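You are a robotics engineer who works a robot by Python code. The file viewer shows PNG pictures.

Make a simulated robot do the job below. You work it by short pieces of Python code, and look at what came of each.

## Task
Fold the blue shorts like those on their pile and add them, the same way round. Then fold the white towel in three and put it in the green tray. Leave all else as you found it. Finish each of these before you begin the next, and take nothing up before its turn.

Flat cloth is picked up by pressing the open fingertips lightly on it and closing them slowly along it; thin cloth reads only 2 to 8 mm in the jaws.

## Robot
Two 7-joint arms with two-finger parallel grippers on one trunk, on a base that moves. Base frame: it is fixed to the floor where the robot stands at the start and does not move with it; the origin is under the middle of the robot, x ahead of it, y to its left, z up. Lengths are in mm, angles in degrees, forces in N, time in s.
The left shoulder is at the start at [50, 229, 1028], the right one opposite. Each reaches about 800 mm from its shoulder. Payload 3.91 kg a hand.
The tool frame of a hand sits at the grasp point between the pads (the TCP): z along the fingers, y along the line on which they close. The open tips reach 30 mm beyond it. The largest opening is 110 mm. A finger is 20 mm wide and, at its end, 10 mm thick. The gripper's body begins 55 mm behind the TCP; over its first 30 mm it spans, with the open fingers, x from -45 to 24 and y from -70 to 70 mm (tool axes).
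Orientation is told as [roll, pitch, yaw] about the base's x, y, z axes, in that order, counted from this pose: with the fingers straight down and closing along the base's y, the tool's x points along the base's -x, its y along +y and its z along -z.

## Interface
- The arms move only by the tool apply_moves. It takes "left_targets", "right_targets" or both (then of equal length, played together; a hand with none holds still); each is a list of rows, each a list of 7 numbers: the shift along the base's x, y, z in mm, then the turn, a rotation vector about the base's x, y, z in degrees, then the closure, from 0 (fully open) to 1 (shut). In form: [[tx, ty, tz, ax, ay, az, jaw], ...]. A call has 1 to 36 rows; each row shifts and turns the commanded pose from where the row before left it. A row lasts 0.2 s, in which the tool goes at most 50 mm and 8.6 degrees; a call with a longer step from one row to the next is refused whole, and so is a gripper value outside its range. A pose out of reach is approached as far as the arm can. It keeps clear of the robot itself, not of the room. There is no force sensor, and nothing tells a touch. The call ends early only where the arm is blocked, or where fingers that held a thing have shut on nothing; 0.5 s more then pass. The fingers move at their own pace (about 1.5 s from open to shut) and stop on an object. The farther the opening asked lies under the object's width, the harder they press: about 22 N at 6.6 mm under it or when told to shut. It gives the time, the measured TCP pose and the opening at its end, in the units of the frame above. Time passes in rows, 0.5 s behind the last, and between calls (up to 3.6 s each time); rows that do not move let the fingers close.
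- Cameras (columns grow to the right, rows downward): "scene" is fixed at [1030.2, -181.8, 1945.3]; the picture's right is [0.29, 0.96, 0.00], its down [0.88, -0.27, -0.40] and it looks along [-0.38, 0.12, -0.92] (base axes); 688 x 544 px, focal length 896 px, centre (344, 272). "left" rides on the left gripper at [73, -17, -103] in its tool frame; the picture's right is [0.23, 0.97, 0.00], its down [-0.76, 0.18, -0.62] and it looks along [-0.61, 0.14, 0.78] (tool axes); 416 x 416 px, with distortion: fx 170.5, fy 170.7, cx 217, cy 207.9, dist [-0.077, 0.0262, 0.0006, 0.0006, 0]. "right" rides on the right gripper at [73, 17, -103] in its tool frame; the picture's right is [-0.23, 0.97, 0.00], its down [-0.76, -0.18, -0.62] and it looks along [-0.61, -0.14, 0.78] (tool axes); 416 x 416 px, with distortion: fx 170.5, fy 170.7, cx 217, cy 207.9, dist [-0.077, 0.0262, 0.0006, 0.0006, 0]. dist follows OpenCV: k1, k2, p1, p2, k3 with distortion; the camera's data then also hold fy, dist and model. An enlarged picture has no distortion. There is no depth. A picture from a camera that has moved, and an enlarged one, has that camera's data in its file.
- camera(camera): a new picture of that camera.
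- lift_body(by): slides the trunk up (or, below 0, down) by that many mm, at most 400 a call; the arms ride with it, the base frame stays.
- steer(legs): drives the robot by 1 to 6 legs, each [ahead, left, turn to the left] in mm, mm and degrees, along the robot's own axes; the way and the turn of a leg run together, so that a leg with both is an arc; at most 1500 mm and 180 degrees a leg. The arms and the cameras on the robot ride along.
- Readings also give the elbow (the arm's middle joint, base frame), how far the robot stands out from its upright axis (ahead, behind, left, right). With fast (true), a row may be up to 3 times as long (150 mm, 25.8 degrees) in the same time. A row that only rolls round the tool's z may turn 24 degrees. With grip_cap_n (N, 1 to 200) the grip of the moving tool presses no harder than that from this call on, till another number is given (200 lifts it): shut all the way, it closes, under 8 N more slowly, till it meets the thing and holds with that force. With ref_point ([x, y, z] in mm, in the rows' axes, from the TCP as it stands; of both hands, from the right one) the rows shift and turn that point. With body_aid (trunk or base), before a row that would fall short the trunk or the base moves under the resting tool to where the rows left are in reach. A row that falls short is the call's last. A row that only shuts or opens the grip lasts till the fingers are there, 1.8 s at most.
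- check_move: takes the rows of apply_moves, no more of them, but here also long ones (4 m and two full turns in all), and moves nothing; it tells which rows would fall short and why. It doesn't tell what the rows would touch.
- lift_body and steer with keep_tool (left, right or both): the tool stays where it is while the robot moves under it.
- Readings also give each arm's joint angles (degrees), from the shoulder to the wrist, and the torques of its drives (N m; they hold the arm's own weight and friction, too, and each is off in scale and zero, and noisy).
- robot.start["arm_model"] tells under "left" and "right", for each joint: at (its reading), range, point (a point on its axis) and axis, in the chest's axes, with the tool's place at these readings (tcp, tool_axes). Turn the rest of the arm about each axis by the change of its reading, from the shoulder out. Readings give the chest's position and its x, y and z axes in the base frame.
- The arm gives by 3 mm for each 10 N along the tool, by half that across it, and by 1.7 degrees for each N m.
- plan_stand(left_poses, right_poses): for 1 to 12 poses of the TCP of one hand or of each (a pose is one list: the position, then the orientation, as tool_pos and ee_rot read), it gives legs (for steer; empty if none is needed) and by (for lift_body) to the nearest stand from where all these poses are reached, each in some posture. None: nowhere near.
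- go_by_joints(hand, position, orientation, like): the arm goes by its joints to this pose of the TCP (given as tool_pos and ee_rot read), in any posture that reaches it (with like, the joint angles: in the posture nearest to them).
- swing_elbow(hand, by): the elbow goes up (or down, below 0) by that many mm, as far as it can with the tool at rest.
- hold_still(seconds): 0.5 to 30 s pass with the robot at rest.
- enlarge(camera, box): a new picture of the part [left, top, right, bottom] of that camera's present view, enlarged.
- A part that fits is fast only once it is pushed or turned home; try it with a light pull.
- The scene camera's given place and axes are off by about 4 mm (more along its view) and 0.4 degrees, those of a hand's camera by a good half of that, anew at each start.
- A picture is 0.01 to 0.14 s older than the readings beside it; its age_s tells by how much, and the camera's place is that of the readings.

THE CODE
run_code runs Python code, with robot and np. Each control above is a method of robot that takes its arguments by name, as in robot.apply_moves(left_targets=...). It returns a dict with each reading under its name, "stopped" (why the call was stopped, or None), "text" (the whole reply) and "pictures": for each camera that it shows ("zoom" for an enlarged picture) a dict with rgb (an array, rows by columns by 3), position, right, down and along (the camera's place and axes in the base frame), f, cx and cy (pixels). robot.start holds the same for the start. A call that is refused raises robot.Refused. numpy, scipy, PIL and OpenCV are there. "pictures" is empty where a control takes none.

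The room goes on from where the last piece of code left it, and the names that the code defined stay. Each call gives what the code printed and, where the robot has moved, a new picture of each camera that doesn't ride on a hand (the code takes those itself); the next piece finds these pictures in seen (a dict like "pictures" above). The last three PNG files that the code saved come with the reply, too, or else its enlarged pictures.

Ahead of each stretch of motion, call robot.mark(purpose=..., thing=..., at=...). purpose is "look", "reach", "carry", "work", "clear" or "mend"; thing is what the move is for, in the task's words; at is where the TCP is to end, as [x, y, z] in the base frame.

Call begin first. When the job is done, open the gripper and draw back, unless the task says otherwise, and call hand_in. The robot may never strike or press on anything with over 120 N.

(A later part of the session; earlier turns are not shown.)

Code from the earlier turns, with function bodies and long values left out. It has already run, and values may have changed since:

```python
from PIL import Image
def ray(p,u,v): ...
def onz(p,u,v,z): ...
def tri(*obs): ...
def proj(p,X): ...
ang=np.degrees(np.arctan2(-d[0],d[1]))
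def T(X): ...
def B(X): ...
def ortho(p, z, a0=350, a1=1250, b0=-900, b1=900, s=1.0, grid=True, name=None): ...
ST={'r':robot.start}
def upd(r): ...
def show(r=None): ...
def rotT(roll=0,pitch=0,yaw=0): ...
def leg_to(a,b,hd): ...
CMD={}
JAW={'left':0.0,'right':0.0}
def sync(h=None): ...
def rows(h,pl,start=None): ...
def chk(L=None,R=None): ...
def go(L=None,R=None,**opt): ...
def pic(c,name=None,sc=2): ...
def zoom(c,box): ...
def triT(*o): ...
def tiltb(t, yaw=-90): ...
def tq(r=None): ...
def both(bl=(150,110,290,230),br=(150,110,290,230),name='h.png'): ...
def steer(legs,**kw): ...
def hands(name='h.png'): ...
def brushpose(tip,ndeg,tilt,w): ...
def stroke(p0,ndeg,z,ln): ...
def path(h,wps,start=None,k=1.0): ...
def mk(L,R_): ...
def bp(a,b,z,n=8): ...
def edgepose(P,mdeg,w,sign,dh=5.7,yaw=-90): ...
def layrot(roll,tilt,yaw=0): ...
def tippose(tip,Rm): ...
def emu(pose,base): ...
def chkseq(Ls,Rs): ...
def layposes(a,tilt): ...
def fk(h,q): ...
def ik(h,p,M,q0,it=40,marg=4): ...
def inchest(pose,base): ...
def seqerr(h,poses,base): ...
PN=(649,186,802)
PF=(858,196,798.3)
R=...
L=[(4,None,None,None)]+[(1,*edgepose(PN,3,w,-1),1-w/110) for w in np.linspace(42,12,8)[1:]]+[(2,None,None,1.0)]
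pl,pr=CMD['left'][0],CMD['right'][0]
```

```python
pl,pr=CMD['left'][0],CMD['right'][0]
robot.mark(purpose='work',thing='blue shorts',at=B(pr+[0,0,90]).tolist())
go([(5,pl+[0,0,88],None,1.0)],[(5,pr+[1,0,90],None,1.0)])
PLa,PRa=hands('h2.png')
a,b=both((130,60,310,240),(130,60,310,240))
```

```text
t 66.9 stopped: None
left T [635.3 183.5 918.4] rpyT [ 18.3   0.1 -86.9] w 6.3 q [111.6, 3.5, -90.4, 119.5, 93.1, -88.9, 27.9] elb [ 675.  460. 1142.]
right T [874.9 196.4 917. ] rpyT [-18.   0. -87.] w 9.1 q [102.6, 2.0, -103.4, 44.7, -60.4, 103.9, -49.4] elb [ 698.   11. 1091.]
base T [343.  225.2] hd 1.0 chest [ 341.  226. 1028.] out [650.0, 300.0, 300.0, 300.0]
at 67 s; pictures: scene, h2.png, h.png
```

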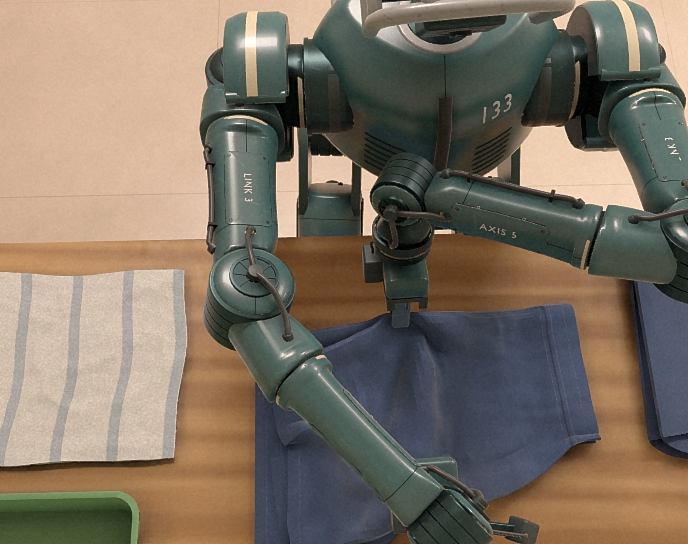

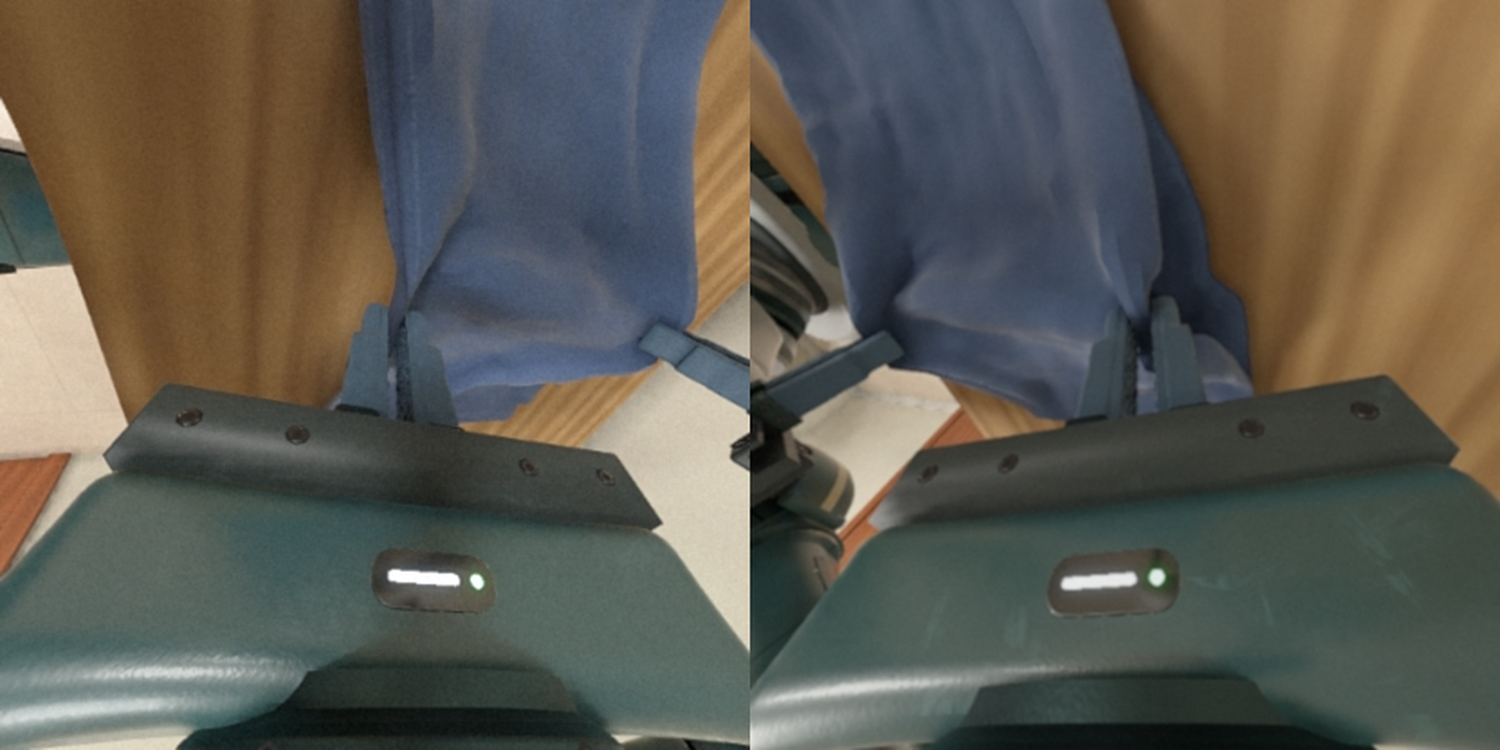

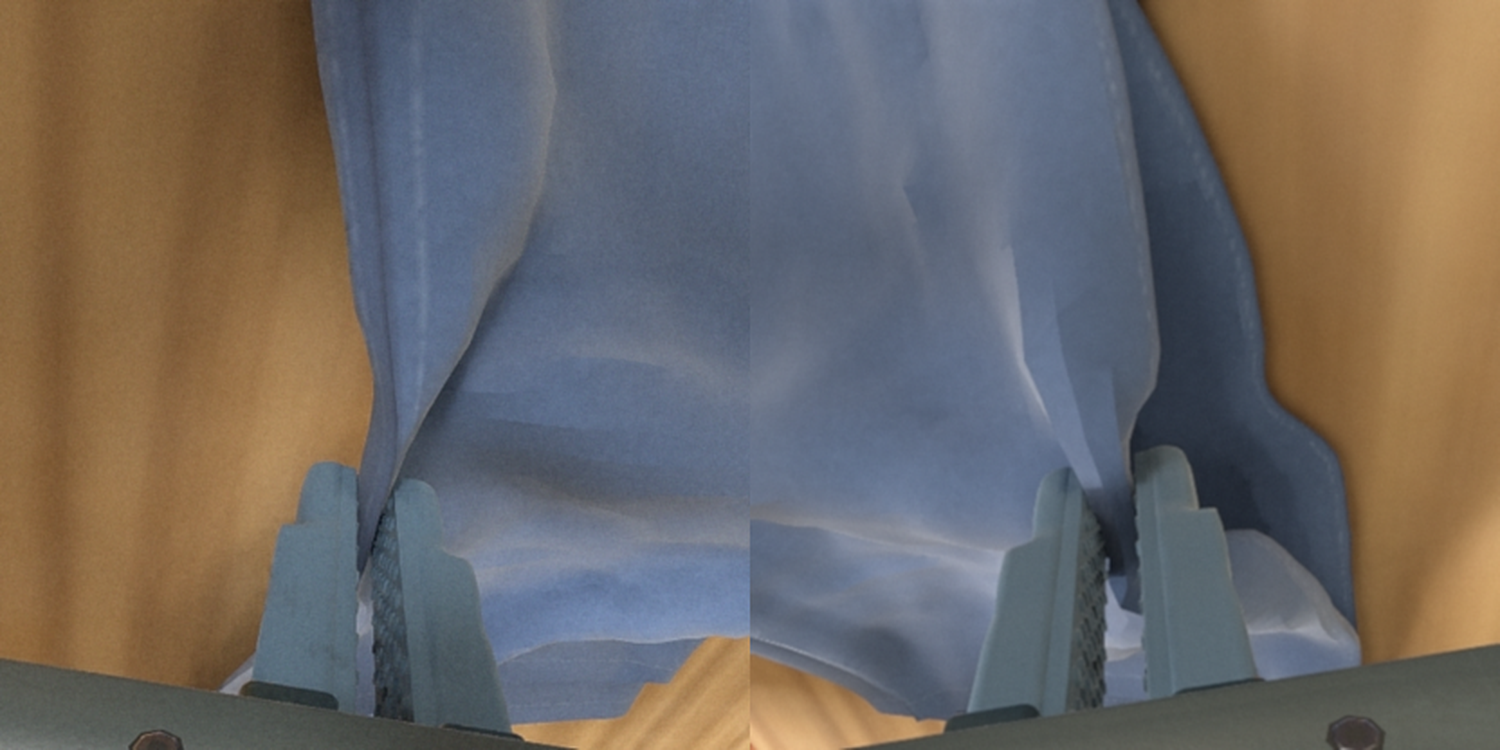

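```python
print('bottom edge now',[T(onz(b,(u-750)*416/750,v*416/750,799)).round() for u,v in [(1210,150),(1258,300),(1270,395),(1335,450)]])
robot.mark(purpose='mend',thing='blue shorts',at=B([875,197,832]).tolist())
go([(5,pl+[0,0,3],None,1.0)],[(5,pr+[2,0,4],None,1.0)])
p1,r1=edgepose((846,196,822),3,74,1)
go(None,[(3,pr+[6,0,10],None,1-40/110),(3,p1,r1,1-74/110)])
a,b=both((130,90,310,240),(130,60,330,240))
ortho(b,803,800,960,120,280,0.2,name='o2.png');
```

```text
bottom edge now [array([875., 251., 799.]), array([885., 212., 799.]), array([888., 183., 799.]), array([908., 164., 799.])]
t 68.4 stopped: None
left T [633.7 183.5 834.6] rpyT [ 18.3   0.  -87. ] w 6.6 q [104.5, 0.5, -101.9, 121.3, 80.8, -82.4, 33.7] elb [ 688.  444. 1102.]
right T [875.4 196.5 831.1] rpyT [-18.   0. -87.] w 9.1 q [94.6, 2.4, -105.9, 46.3, -64.1, 95.9, -50.0] elb [ 704.   10. 1048.]
base T [343.  225.2] hd 1.0 chest [ 340.  227. 1028.] out [650.0, 300.0, 300.0, 300.0]
t 70.1 stopped: None
left T [633.8 183.6 834.5] rpyT [ 18.3   0.  -87. ] w 6.6 q [104.5, 0.5, -101.8, 121.3, 80.9, -82.4, 33.7] elb [ 688.  444. 1102.]
right T [884.9 198.1 849. ] rpyT [ -4.1   0.2 -86.8] w 74.5 q [100.0, 8.8, -106.5, 62.5, -70.9, 84.2, -41.5] elb [ 700.  -25. 1077.]
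base T [342.9 225.3] hd 1.0 chest [ 340.  227. 1028.] out [610.0, 300.0, 300.0, 330.0]
at 70 s; pictures: scene, h.png, o2.png
```

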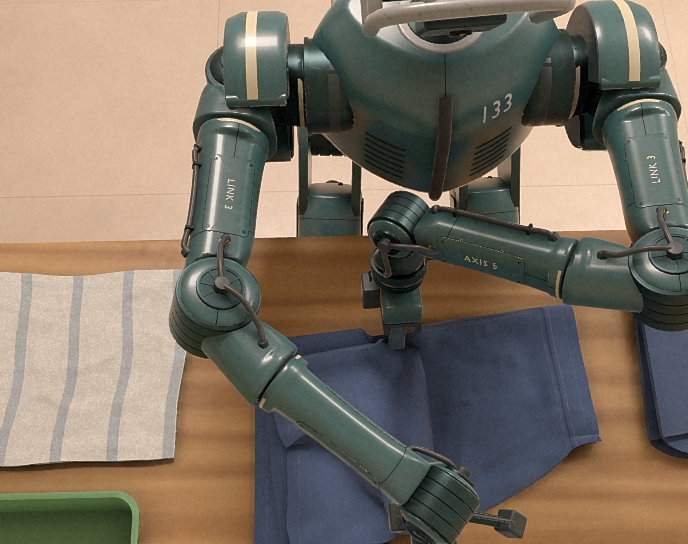

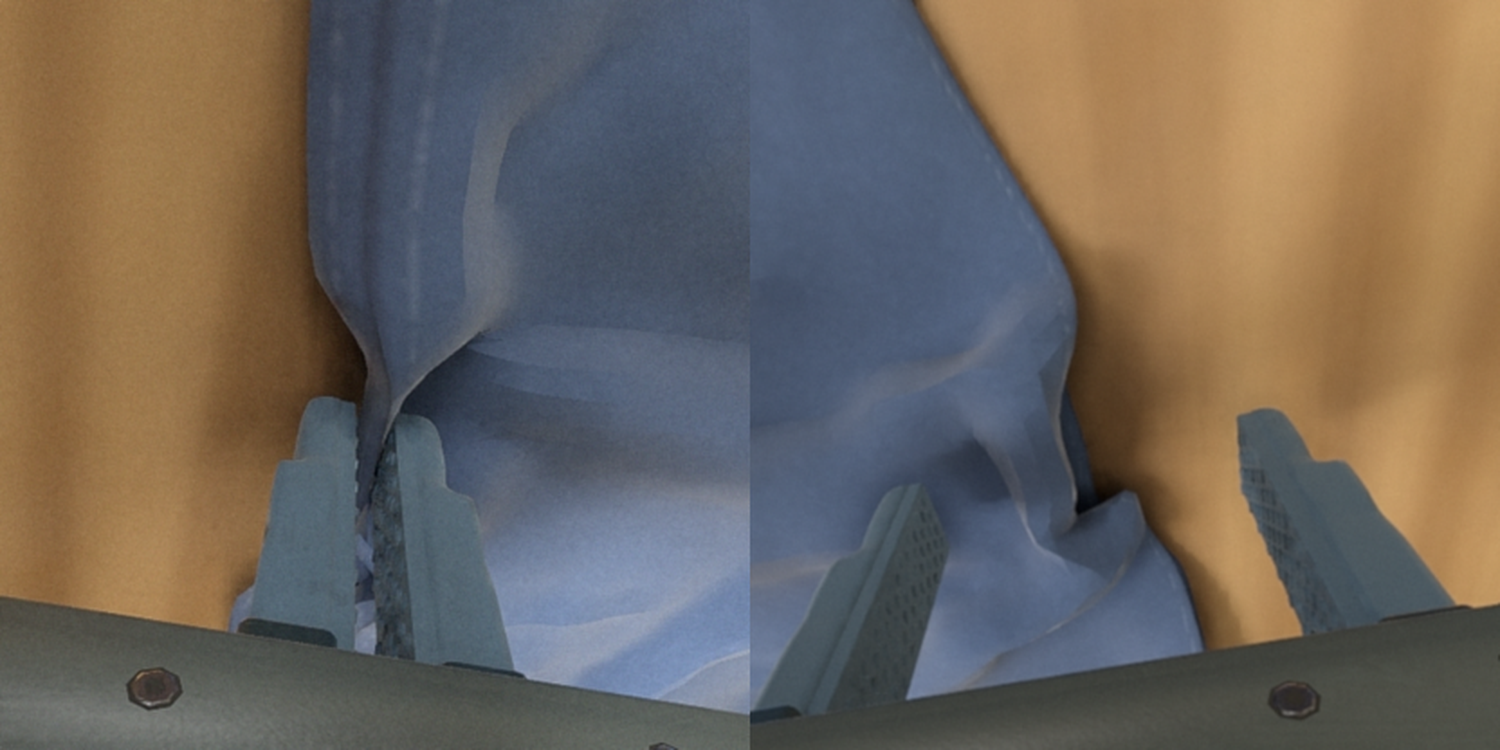

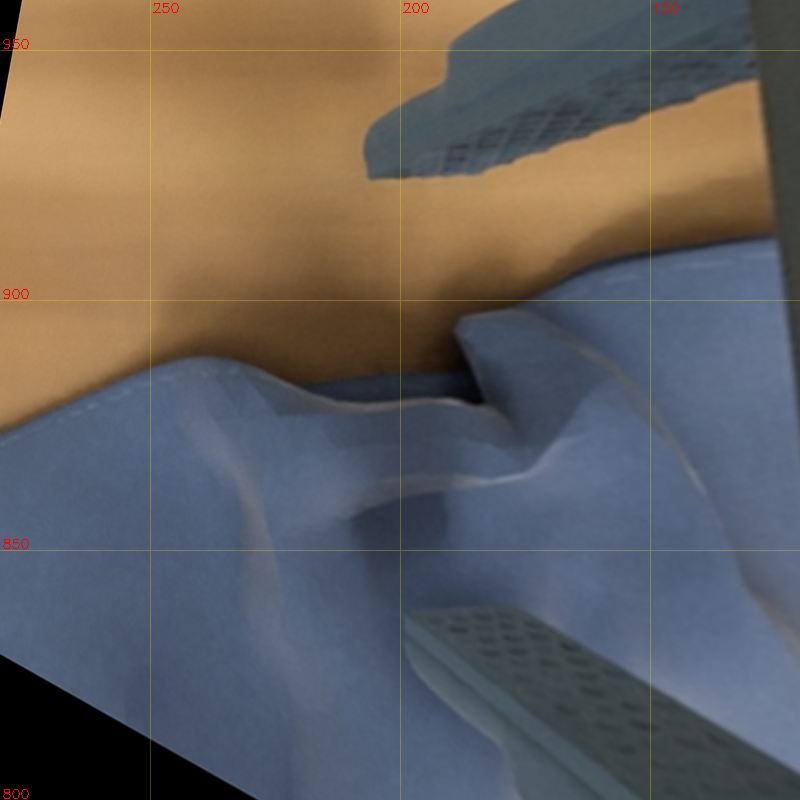

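```python
PF=(837,195,799)
def ep(P,w,sign,mdeg=3,dh=6.0,cap=14):
    return edgepose(P,mdeg,w,sign,dh=min(dh,(w+6)*np.sin(np.radians(cap))))
R=[(3,*ep(PF,64,1),1-64/110)]
robot.mark(purpose='mend',thing='blue shorts',at=B(ep(PF,12,1)[0]).tolist())
go(None,R);tq()
a,b=both((130,90,310,240),(140,100,300,230),name='h2.png')
```

```text
t 71.0 stopped: None
left T [633.6 183.3 834.7] rpyT [ 18.4   0.  -87. ] w 6.6 q [104.6, 0.5, -101.8, 121.3, 80.9, -82.5, 33.7] elb [ 688.  444. 1102.]
right T [872.6 195.9 828.1] rpyT [ -4.5   0.3 -86.9] w 64.8 q [99.5, 10.1, -108.8, 66.6, -70.6, 81.0, -39.5] elb [ 700.  -32. 1073.]
base T [343.  225.2] hd 1.0 chest [ 340.  227. 1028.] out [600.0, 300.0, 300.0, 340.0]
left tq [9.75, 1.89, 2.47, -2.2, -0.31, -0.05, 0.03] cmd [634.4 183.7 833.9]
right tq [14.0, 0.4, 4.61, 0.94, 0.83, 0.37, -0.13] cmd [871.4 196.8 826.1]
at 71 s; pictures: scene, h2.png
```

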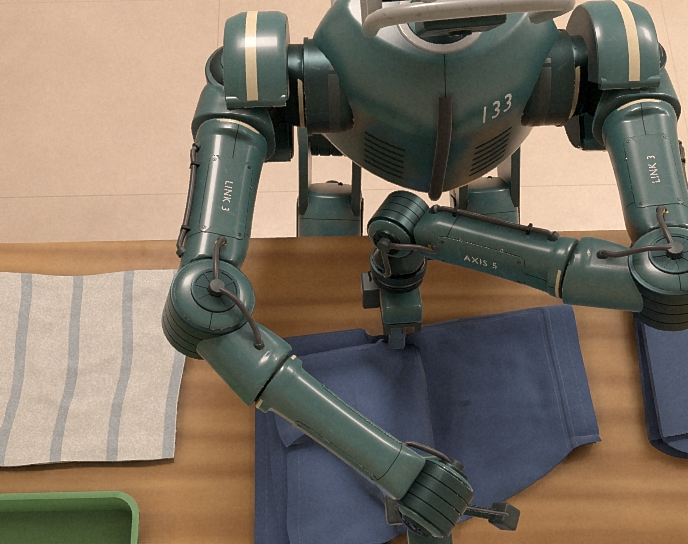

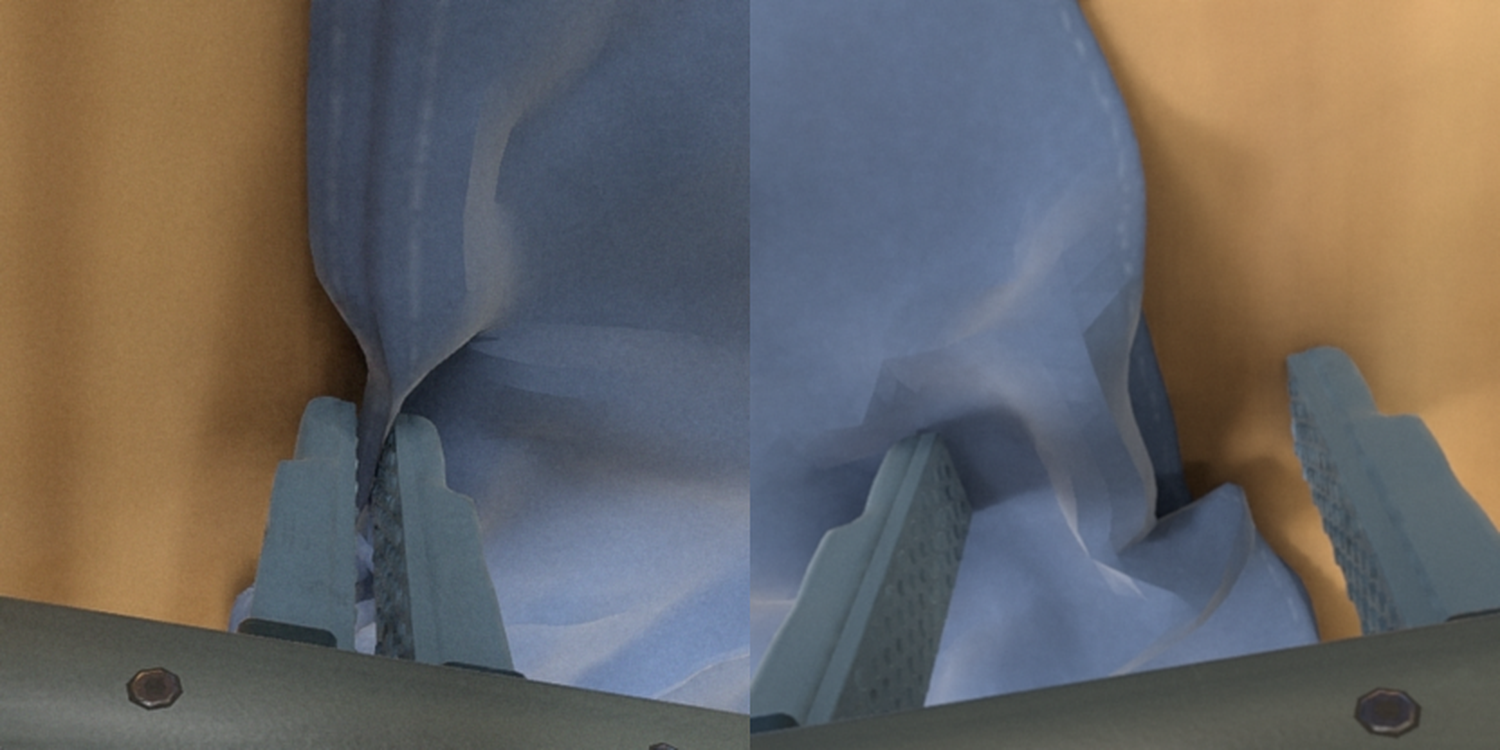

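```python
PF=(838,195,797.5)
R=[(1,*ep(PF,w,1,dh=4.6,cap=10),1-w/110) for w in np.linspace(64,30,9)[1:]]
go(None,R);tq()
a,b=both((130,90,310,240),(140,100,300,230),name='h2.png')
```

```text
t 72.9 stopped: None
left T [633.7 183.3 834.6] rpyT [ 18.3   0.  -87. ] w 6.6 q [104.5, 0.5, -101.8, 121.3, 80.9, -82.5, 33.7] elb [ 688.  444. 1102.]
right T [859.  195.4 827.8] rpyT [ -7.    0.3 -87.1] w 29.0 q [99.5, 10.9, -108.5, 68.6, -69.2, 82.3, -38.4] elb [ 701.  -37. 1072.]
base T [343.  225.2] hd 1.0 chest [ 340.  227. 1028.] out [590.0, 300.0, 300.0, 340.0]
left tq [10.16, 1.83, 2.71, -2.04, -0.19, -0.1, 0.02] cmd [634.4 183.7 833.9]
right tq [12.94, 0.36, 3.82, 1.51, 0.86, 0.53, -0.09] cmd [856.7 196.  825.3]
at 73 s; pictures: scene, h2.png
```

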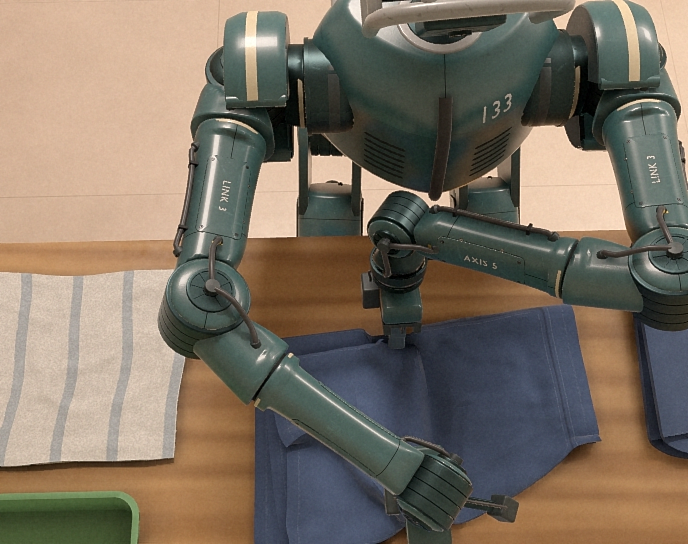

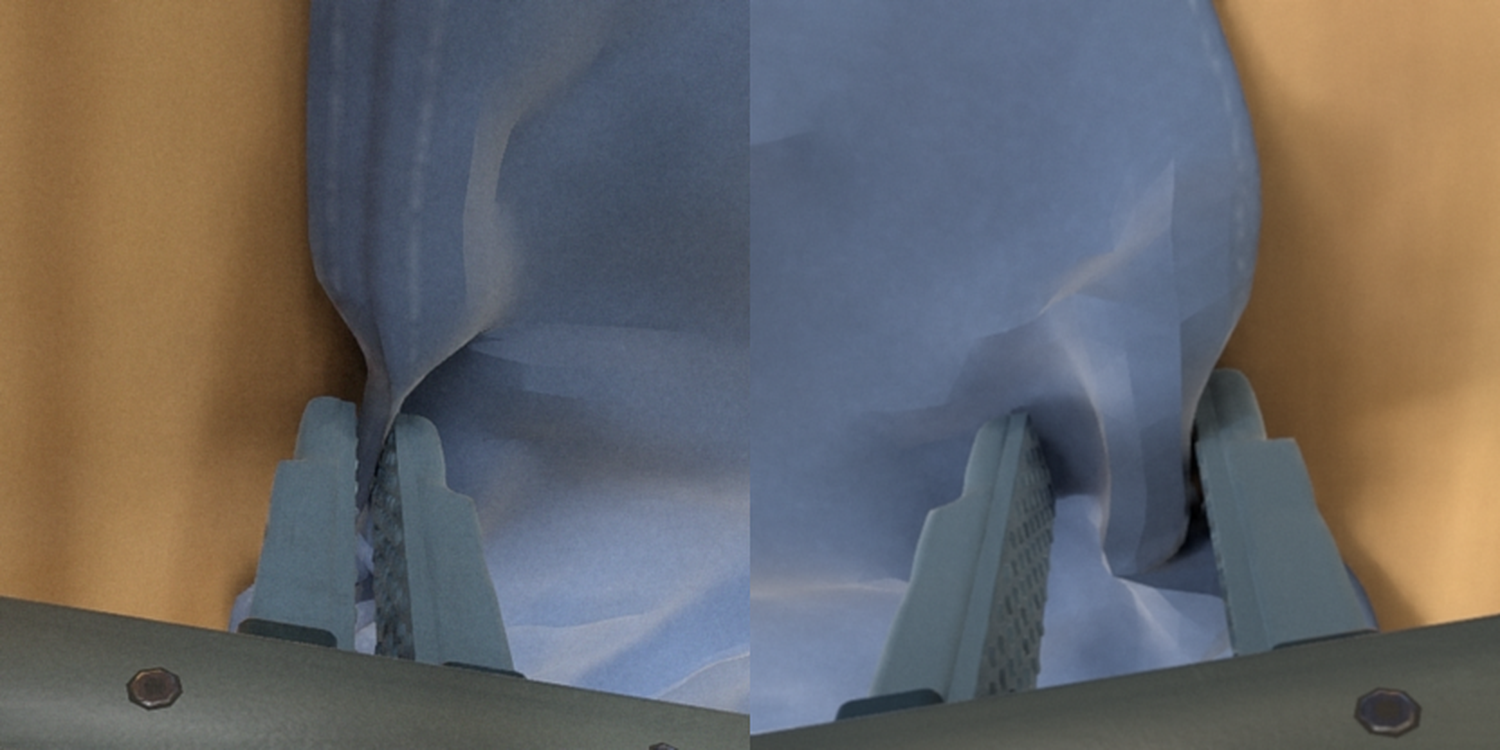

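```python
R=[(1,*ep(PF,w,1,dh=4.6,cap=11),1-w/110) for w in (25.5,21,16.5)]+[(1,*ep(PF,13,1,dh=4.6,cap=12),1-9/110),(2,None,None,1.0)]
go(None,R);tq()
a,b=both((130,90,310,240),(140,100,300,230),name='h2.png')
```

```text
t 74.9 stopped: None
left T [633.6 183.4 834.6] rpyT [ 18.3   0.  -87. ] w 6.6 q [104.6, 0.5, -101.8, 121.3, 80.9, -82.5, 33.7] elb [ 688.  444. 1102.]
right T [851.7 194.7 827.5] rpyT [-11.8   0.1 -87.1] w 9.8 q [98.3, 9.8, -107.8, 65.5, -66.3, 86.3, -40.2] elb [ 701.  -30. 1066.]
base T [343.  225.2] hd 1.0 chest [ 340.  227. 1028.] out [600.0, 300.0, 300.0, 330.0]
left tq [10.14, 1.99, 2.74, -2.03, -0.22, -0.08, 0.0] cmd [634.4 183.7 833.9]
right tq [12.85, -0.06, 4.11, 0.81, 0.43, 0.39, -0.16] cmd [850.6 195.7 825.5]
at 75 s; pictures: scene, h2.png
```

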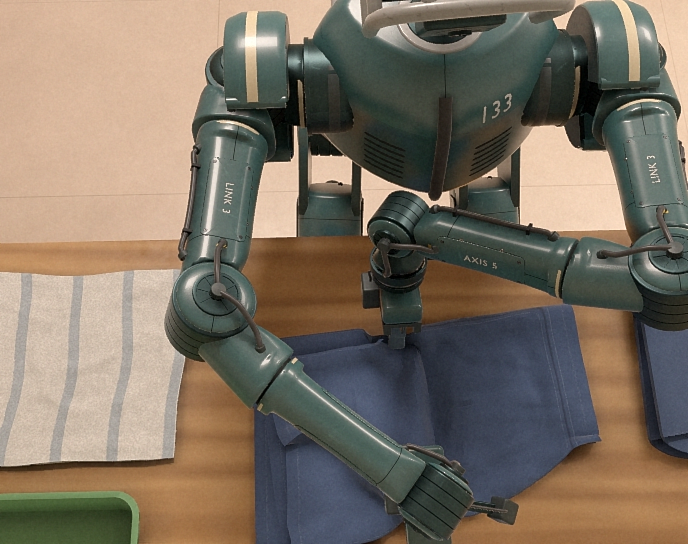

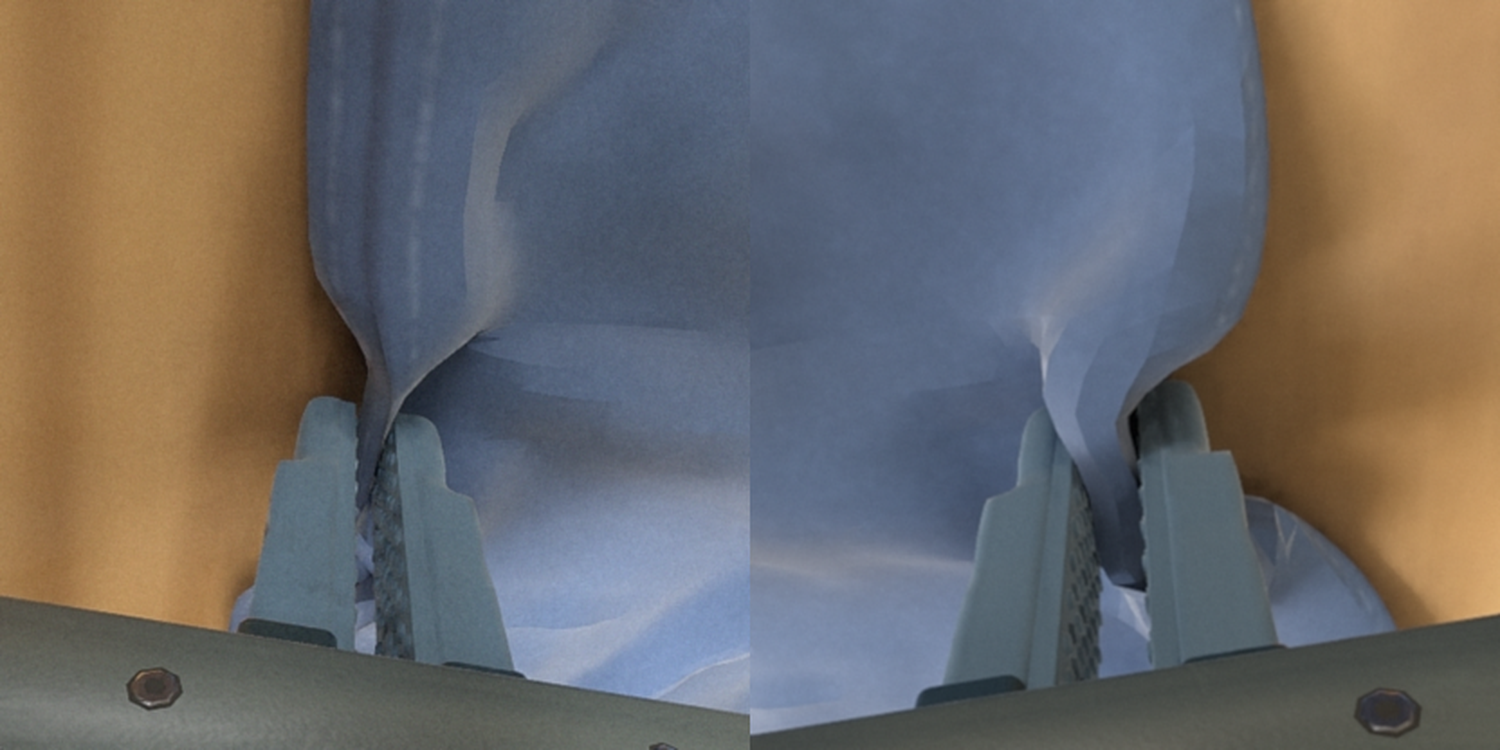

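```python
pl,pr=CMD['left'][0],CMD['right'][0]
robot.mark(purpose='work',thing='blue shorts',at=B(pr+[0,0,90]).tolist())
go([(5,[634,184,918],None,1.0)],[(5,[853,196,915],None,1.0)])
PLa,PRa=hands('h2.png')
a,b=both((130,60,310,240),(130,60,310,240))
```

```text
t 76.6 stopped: None
left T [634.4 183.9 918.3] rpyT [ 18.4   0.1 -86.9] w 6.3 q [112.4, 3.5, -90.8, 119.7, 93.6, -88.2, 28.0] elb [ 674.  460. 1146.]
right T [852.9 195.4 915.2] rpyT [-12.    0.1 -87.1] w 9.4 q [105.6, 9.5, -103.4, 62.9, -62.2, 95.5, -40.4] elb [ 694.  -28. 1106.]
base T [343.  225.2] hd 1.0 chest [ 341.  227. 1028.] out [600.0, 300.0, 300.0, 330.0]
at 77 s; pictures: scene, h2.png, h.png
```

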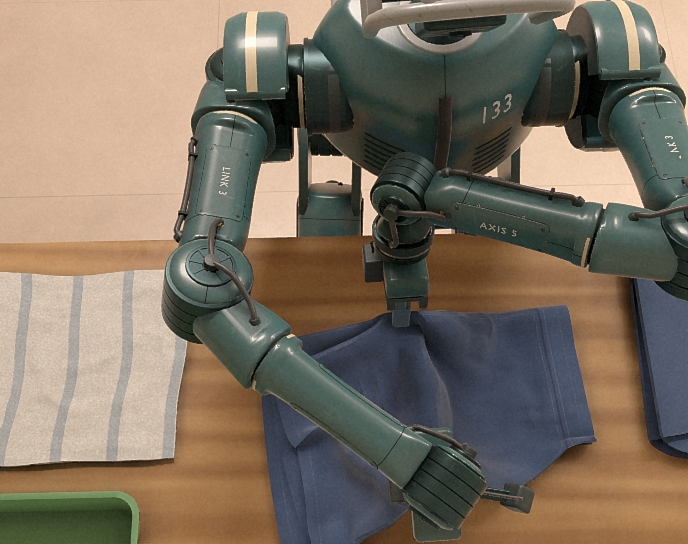

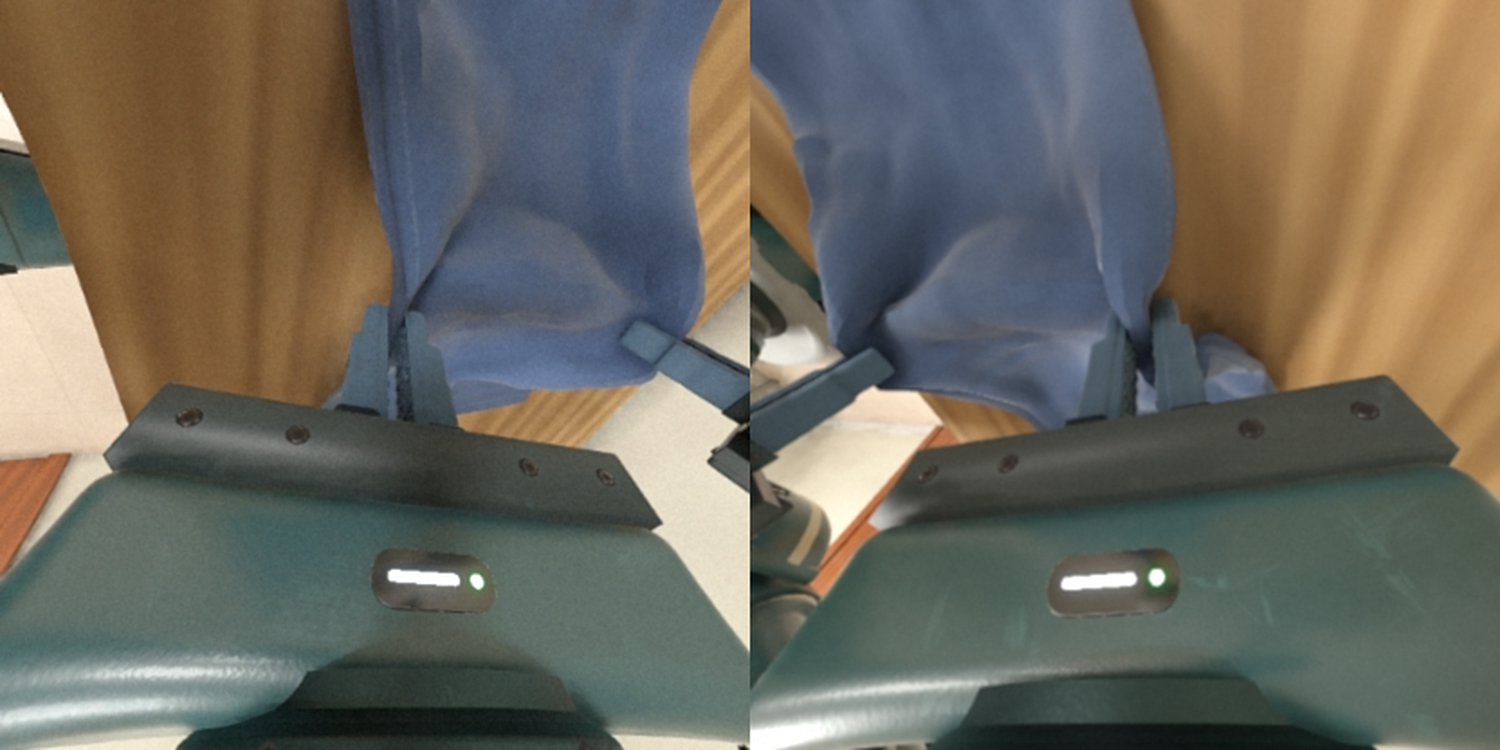

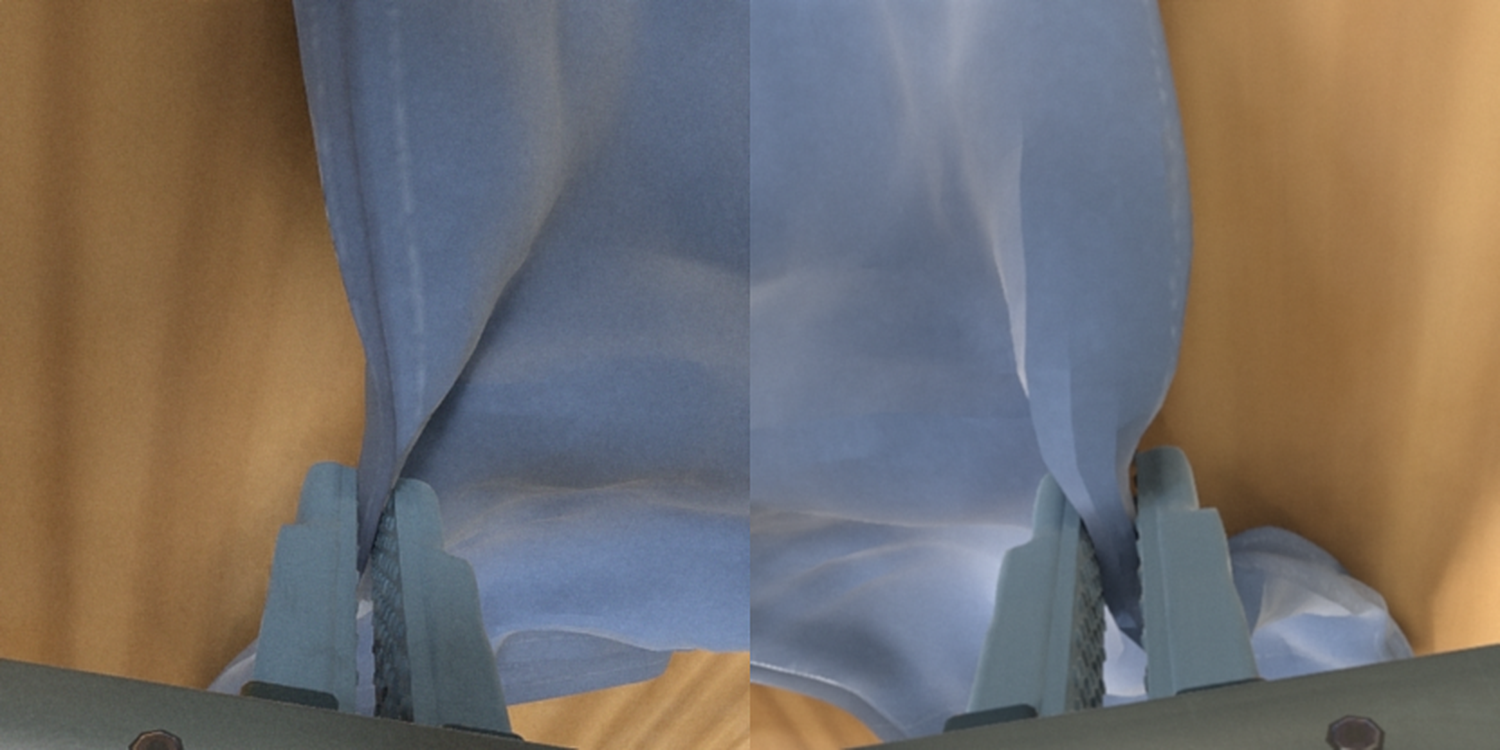

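```python
robot.mark(purpose='work',thing='blue shorts',at=B([853,196,1140]).tolist())
r=upd(robot.lift_body(by=225));sync();show()
PLa,PRa=hands('h2.png')
lay=[(800,275,35),(725,207,35),(590,115,38),(505,18,42)]
near=layposes(542,-15);far=layposes(746,10)
for base in [(250,352,40,0),(245,340,42,0),(255,340,40,0)]:
    print(base,chkseq([emu(p,base) for p in near],[emu(p,base) for p in far]))
```

```text
t 81.2 stopped: the arm was blocked (the scanner: something stands in the trunk's way); the commanded pose is now the measured one
left T [ 634.6  184.1 1124.3] rpyT [ 18.3   0.1 -87. ] w 6.3 q [112.2, 3.5, -90.9, 119.7, 93.4, -88.2, 28.1] elb [ 674.  460. 1352.]
right T [ 853.3  195.5 1121.2] rpyT [-12.    0.1 -87.1] w 9.4 q [106.0, 9.4, -104.3, 62.9, -61.5, 95.0, -40.6] elb [ 694.  -28. 1315.]
base T [343.  225.2] hd 1.0 chest [ 341.  227. 1235.] out [600.0, 300.0, 300.0, 330.0]
(250, 352, 40, 0) every row is in reach
(245, 340, 42, 0) every row is in reach
(255, 340, 40, 0) every row is in reach
at 82 s; pictures: scene, h2.png
```

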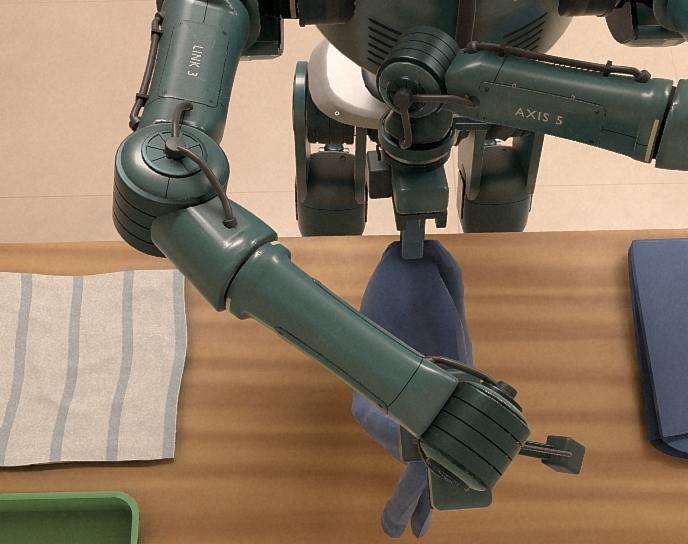

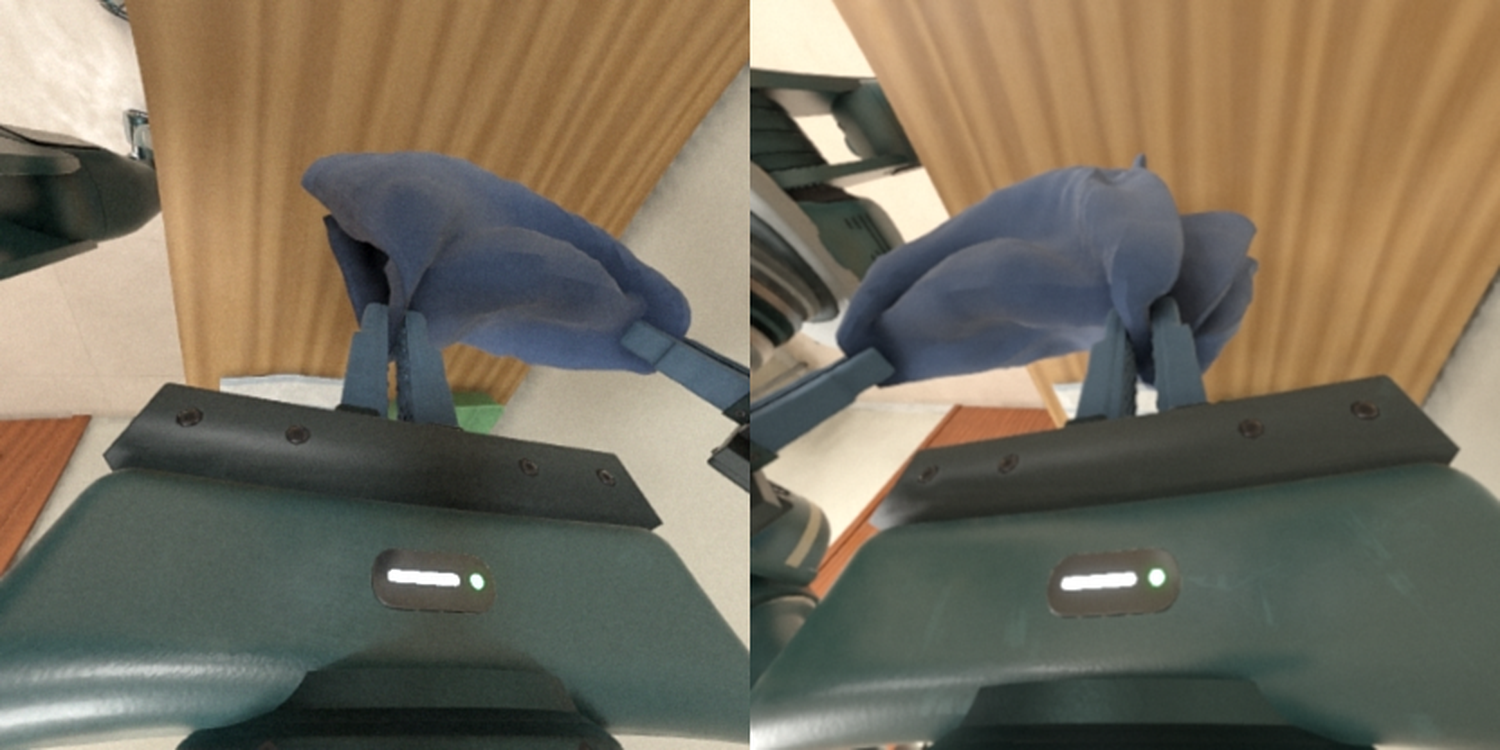

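```python
Ze=zoom('scene',[300,210,560,544]);Image.fromarray(Ze['rgb']).resize((1376,1088),Image.LANCZOS).save('ze.png')
a,b=both((150,50,400,230),(30,50,300,230))
tq()
```

```text
left tq [11.15, 2.95, 4.23, -3.14, -0.29, -0.18, -0.01] cmd [ 634.6  184.1 1124.3]
right tq [17.64, 1.25, 5.96, -1.03, 0.36, 0.36, -0.21] cmd [ 853.3  195.5 1121.2]
at 83 s; pictures: ze.png, h.png
```

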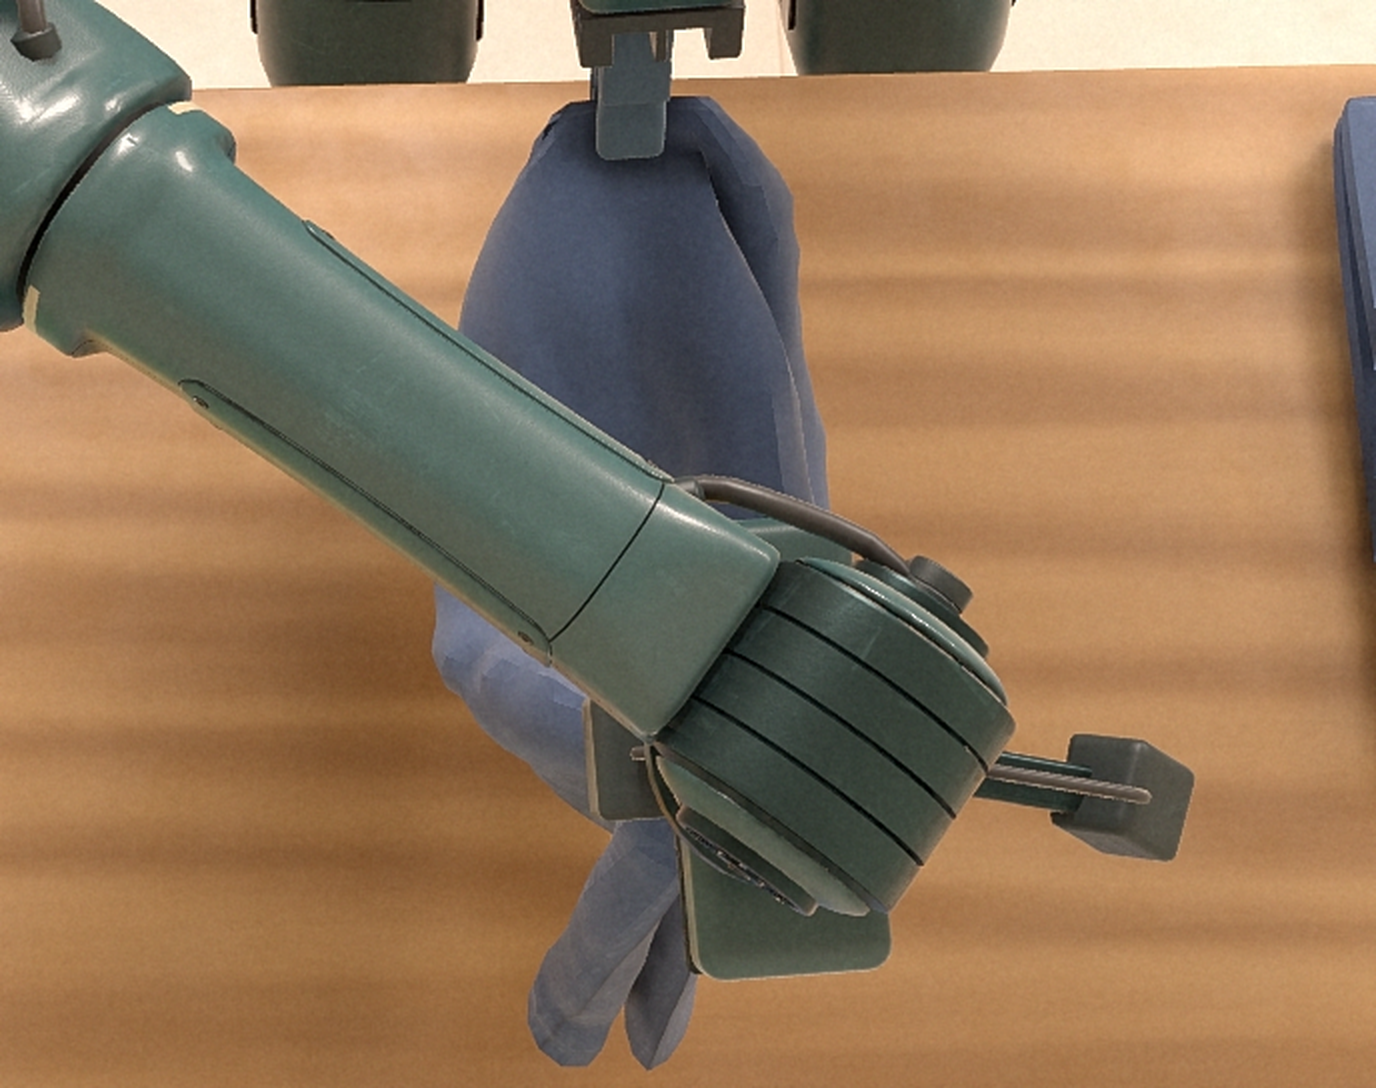

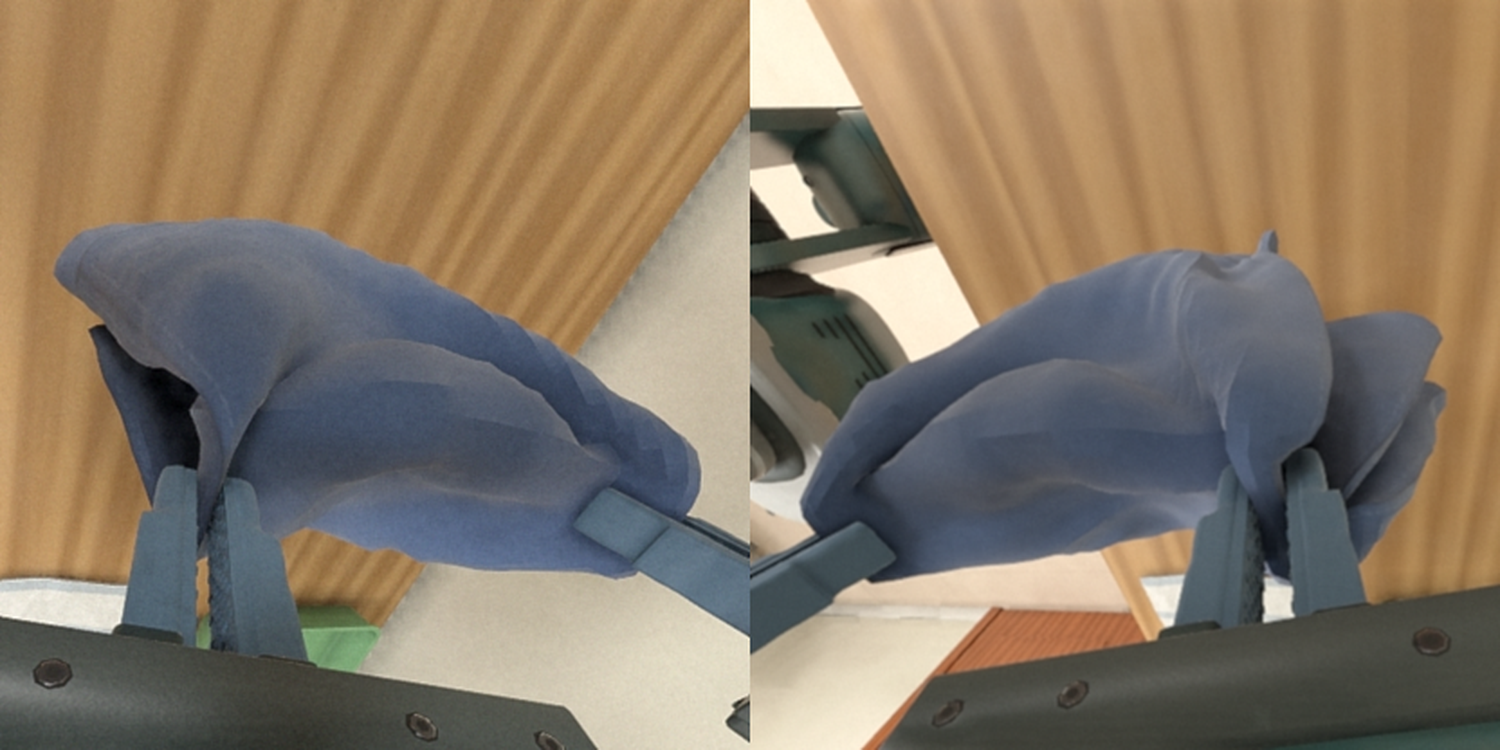

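```python
def legs_via(pts):
    x,y,h=ST['r']['robot x, y, heading'];out=[]
    for a,b,hd in pts:
        tgt=B([a,b,0])[:2];dth=(hd+ang-h+180)%360-180
        m=np.radians(h+dth/2);d=tgt-np.array([x,y]);k=1/np.sinc(np.radians(dth/2)/np.pi)
        out.append([float((d[0]*np.cos(m)+d[1]*np.sin(m))*k),float((-d[0]*np.sin(m)+d[1]*np.cos(m))*k),float(dth)])
        x,y=tgt;h+=dth
    return out
lg=legs_via([(265,245,6),(245,348,40)]);print(lg)
robot.mark(purpose='carry',thing='blue shorts',at=B([660,645,1121]).tolist())
steer(lg)
PLa,PRa=hands('h2.png')
```

```text
[[-76.62810882894053, 24.56664100589069, 5.003999508428848], [22.158905505892886, 104.14801216697946, 34.0]]
t 85.9 stopped: None
left T [ 501.6  496.9 1124.7] rpyT [ 18.4   0.1 -48.5] w 5.9 q [112.2, 3.5, -90.8, 119.7, 93.4, -88.2, 28.0] elb [ 361.  738. 1352.]
right T [ 665.7  642.6 1121.5] rpyT [-12.    0.1 -48.6] w 9.8 q [106.0, 9.4, -104.3, 62.9, -61.5, 95.0, -40.6] elb [ 679.  369. 1315.]
base T [248.9 343.4] hd 39.3 chest [ 245.  348. 1235.] out [600.0, 300.0, 300.0, 330.0]
at 86 s; pictures: scene, h2.png
```

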